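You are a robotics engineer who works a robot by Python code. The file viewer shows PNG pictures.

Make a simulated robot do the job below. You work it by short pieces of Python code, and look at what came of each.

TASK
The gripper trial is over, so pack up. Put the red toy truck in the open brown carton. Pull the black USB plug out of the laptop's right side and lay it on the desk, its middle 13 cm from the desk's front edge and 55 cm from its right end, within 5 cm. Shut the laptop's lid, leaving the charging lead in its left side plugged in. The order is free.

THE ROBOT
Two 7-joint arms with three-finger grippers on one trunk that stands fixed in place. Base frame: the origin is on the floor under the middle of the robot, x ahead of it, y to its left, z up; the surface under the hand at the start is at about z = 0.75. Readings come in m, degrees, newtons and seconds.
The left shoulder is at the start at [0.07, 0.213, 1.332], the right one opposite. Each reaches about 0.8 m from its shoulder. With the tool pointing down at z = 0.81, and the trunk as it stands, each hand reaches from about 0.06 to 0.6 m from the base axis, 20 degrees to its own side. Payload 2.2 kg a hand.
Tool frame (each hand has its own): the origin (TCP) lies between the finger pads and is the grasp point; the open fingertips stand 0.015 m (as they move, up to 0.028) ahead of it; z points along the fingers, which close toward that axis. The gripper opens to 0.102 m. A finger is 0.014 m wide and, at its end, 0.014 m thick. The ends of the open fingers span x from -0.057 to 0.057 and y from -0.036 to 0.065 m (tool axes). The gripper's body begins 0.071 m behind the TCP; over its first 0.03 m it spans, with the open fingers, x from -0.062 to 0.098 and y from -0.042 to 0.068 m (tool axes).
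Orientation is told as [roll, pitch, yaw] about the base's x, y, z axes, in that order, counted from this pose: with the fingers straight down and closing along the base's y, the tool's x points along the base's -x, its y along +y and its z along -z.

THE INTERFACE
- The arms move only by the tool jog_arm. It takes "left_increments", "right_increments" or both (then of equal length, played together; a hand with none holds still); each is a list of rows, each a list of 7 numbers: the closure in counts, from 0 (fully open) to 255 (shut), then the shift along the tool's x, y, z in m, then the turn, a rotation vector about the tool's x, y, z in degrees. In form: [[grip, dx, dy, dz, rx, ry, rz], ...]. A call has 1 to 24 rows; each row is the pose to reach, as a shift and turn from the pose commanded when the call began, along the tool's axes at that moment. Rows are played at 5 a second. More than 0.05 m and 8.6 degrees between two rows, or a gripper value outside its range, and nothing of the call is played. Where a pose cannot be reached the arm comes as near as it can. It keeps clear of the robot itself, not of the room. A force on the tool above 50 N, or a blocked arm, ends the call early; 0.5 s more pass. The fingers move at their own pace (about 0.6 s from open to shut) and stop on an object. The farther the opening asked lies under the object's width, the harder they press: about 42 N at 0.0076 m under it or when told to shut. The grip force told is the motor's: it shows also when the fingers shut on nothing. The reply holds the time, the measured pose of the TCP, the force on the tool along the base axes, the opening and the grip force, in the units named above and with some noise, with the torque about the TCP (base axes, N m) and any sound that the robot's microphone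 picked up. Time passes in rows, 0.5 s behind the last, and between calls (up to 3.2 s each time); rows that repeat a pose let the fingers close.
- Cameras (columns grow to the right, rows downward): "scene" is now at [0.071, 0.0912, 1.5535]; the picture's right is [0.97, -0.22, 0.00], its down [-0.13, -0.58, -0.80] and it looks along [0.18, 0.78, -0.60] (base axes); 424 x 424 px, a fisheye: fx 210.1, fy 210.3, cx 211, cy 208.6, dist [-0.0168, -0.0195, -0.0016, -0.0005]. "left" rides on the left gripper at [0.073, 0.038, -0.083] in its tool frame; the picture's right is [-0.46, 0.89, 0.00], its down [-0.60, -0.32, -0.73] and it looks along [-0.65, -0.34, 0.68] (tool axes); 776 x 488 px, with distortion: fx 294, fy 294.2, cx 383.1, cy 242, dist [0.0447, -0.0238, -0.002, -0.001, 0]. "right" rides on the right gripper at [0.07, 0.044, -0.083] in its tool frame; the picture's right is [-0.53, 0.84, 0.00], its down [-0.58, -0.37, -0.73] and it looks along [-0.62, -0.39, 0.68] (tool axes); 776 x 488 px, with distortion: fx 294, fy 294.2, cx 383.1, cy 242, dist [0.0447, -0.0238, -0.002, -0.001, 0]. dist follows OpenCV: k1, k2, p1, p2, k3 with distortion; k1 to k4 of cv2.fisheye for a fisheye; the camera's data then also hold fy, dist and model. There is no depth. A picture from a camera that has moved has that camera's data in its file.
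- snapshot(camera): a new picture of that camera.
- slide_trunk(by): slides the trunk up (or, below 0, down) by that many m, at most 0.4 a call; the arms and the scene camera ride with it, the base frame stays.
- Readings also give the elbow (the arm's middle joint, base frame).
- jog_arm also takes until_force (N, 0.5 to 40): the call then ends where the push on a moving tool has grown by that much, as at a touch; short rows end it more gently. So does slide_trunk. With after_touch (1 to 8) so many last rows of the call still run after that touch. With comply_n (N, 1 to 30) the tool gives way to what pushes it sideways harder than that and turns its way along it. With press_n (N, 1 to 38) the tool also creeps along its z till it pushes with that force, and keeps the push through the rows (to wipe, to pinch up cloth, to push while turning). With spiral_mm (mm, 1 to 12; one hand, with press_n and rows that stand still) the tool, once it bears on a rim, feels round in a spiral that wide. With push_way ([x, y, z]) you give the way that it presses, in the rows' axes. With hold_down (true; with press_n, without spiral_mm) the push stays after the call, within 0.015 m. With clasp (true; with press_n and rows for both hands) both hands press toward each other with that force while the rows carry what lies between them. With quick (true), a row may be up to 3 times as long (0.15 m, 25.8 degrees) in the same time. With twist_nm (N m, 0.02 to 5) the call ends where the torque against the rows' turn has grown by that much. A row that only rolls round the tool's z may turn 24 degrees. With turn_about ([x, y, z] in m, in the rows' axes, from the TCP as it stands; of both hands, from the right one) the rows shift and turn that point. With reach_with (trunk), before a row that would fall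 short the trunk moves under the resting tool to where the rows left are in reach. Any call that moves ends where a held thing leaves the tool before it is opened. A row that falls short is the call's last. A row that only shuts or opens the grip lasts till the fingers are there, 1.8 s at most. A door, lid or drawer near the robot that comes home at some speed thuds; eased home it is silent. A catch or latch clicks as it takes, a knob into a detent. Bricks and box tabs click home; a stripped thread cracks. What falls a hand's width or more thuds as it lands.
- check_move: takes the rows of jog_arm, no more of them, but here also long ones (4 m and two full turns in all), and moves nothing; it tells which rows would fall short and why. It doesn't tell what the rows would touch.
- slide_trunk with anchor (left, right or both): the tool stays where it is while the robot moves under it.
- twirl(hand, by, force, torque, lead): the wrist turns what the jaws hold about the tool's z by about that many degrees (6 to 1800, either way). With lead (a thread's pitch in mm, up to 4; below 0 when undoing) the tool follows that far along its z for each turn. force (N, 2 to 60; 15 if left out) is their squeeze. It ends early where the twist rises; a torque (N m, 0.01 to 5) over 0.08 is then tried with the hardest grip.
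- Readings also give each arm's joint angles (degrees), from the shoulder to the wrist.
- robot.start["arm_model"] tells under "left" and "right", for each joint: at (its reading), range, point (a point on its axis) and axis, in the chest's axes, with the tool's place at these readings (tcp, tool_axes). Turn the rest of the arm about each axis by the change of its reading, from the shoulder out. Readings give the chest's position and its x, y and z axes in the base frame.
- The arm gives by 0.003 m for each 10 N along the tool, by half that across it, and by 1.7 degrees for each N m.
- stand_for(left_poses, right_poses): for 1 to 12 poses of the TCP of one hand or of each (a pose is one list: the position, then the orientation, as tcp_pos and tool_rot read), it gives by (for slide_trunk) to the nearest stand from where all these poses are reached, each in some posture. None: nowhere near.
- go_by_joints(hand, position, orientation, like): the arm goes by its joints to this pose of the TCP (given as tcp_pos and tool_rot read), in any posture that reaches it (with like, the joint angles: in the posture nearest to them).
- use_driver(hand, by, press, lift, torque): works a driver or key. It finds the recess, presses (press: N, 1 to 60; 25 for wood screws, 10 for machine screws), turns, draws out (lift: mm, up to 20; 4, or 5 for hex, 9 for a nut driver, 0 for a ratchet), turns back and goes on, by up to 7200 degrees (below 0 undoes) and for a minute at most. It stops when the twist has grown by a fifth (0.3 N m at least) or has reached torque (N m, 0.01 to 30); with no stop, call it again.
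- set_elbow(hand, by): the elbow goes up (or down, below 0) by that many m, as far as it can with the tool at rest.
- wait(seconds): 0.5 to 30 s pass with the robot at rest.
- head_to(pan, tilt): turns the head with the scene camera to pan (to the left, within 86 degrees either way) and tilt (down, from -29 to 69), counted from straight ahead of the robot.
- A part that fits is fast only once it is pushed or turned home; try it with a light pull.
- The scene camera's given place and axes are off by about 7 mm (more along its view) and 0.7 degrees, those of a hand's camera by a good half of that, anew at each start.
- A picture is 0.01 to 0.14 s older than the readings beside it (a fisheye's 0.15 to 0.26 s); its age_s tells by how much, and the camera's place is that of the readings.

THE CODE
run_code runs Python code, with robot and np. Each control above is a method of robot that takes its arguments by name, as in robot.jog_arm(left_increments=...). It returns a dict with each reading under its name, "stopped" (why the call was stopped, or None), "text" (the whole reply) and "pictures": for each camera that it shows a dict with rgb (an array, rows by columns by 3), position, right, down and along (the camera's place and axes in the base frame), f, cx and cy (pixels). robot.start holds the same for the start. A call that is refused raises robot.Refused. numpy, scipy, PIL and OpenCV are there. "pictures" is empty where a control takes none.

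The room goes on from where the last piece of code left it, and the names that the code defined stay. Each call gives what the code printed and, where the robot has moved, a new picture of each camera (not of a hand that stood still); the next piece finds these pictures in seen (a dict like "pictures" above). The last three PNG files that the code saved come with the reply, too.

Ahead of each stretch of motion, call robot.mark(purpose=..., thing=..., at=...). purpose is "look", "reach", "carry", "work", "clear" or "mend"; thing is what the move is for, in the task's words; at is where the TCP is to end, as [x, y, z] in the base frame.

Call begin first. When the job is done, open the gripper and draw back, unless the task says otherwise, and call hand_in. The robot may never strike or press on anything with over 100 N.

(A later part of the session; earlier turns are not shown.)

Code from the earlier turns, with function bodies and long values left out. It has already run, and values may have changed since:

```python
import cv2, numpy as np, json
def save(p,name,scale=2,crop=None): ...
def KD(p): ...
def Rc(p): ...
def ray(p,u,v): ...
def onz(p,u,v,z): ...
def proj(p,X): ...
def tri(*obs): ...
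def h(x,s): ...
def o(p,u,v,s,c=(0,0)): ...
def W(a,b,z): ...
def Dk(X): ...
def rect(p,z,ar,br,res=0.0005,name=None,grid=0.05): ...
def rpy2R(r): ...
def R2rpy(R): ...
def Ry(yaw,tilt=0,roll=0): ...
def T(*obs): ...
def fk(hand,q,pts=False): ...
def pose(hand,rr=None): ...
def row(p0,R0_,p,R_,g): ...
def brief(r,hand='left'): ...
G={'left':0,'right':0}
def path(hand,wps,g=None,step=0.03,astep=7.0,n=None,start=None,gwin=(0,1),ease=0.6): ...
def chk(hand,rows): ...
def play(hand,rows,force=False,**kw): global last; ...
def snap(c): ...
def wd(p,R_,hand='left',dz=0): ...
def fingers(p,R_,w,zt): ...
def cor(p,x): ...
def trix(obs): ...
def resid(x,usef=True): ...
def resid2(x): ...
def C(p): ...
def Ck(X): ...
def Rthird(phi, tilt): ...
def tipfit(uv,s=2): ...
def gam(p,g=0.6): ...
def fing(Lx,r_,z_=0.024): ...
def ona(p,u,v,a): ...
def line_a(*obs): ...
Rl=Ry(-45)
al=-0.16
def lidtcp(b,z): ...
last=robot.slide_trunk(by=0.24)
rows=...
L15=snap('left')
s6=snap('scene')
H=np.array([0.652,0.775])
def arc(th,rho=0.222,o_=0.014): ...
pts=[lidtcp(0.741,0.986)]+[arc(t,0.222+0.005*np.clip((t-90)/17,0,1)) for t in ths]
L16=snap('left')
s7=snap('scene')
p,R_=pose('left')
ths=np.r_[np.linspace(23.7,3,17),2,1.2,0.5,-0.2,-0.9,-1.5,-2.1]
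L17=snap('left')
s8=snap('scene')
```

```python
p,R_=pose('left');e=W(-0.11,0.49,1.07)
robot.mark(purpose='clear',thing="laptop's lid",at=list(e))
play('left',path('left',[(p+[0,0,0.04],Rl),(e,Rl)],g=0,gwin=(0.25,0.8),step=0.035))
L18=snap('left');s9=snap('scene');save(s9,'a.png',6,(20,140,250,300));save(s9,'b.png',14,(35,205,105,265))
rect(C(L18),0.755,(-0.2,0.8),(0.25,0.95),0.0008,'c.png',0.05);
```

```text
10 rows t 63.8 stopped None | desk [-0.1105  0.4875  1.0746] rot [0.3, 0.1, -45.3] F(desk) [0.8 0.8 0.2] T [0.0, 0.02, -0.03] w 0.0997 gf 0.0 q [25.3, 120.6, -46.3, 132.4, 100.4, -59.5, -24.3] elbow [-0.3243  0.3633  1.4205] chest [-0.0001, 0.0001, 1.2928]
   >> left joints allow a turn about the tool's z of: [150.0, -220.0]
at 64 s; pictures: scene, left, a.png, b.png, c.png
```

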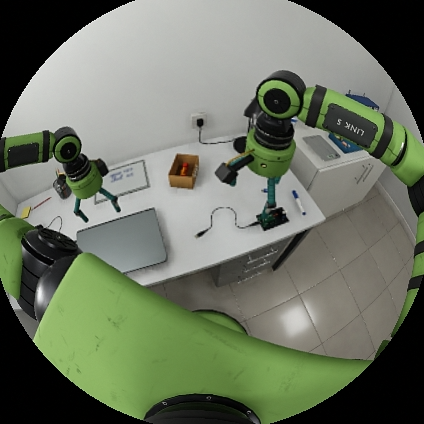

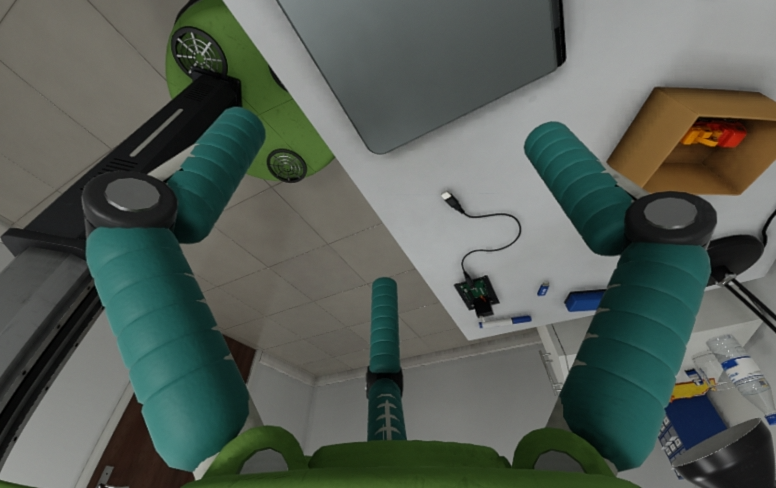

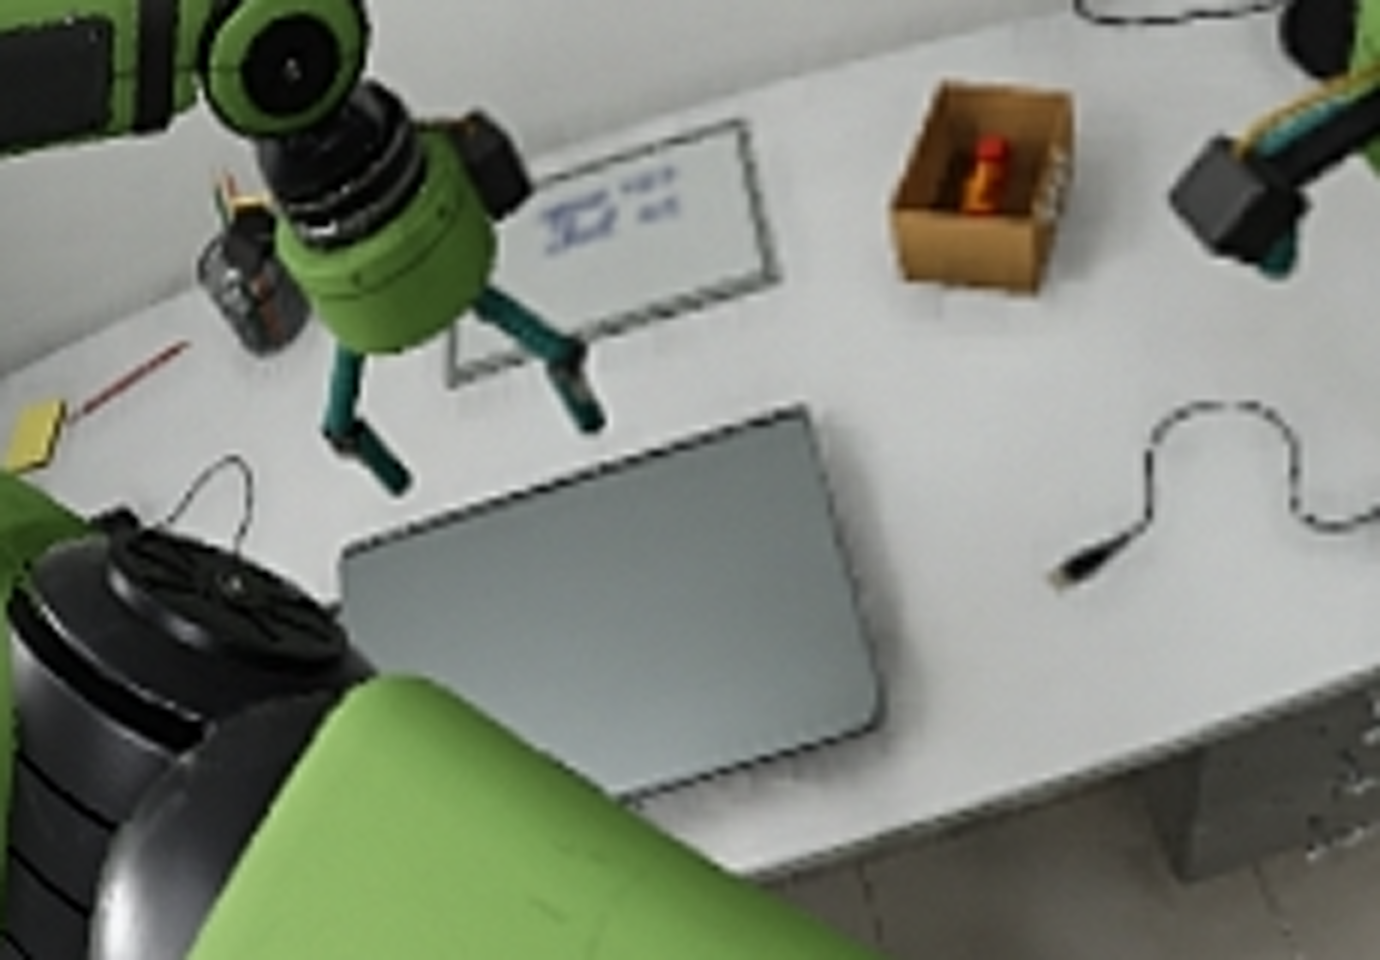

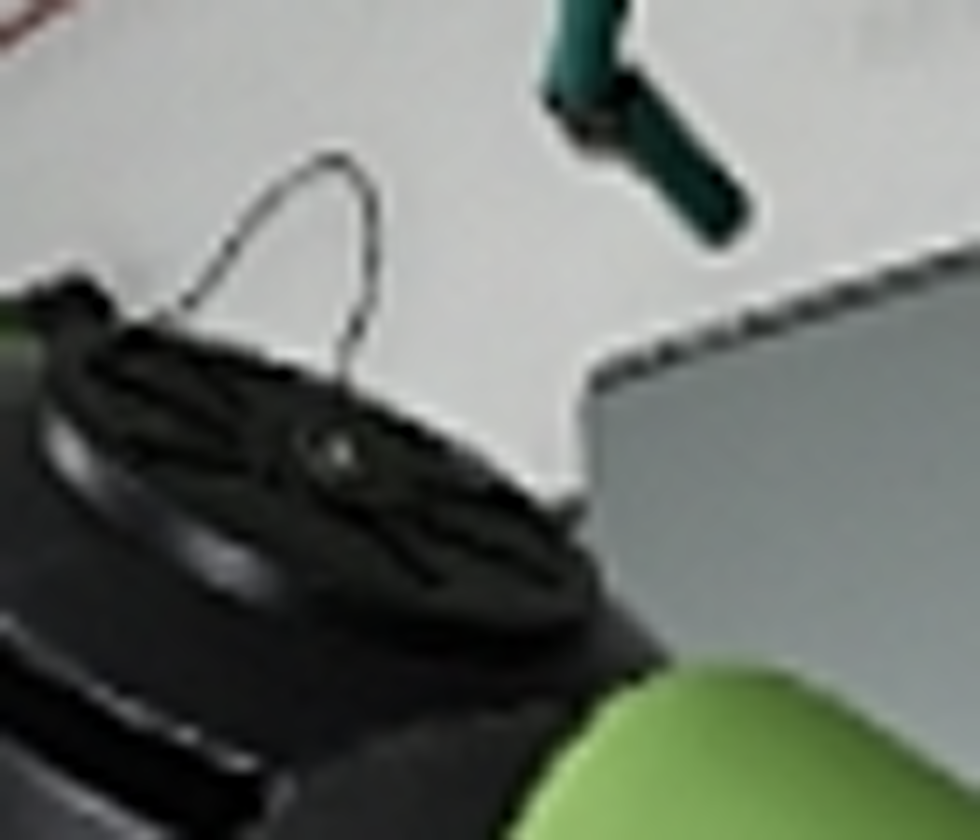

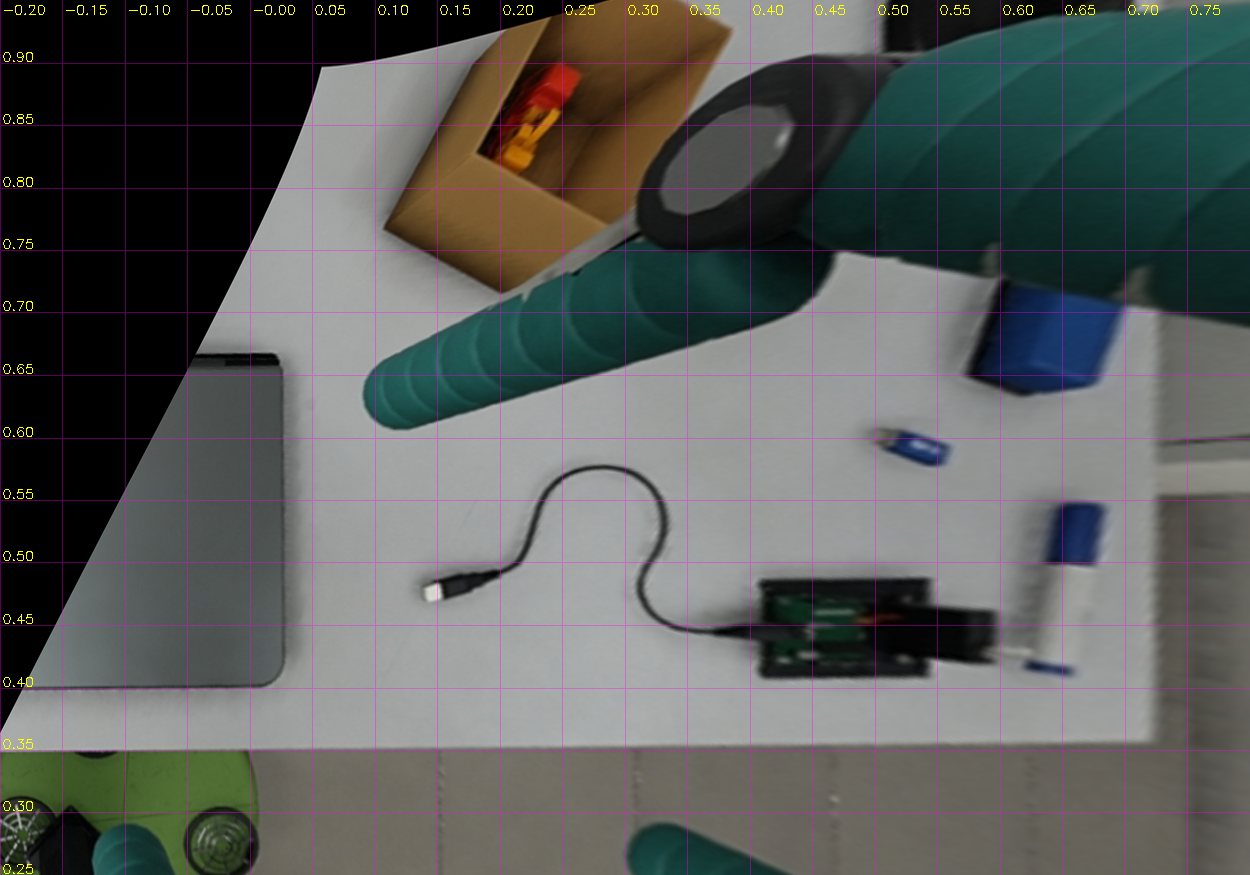

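Request:
hand_in()

```text
Handed in.
```

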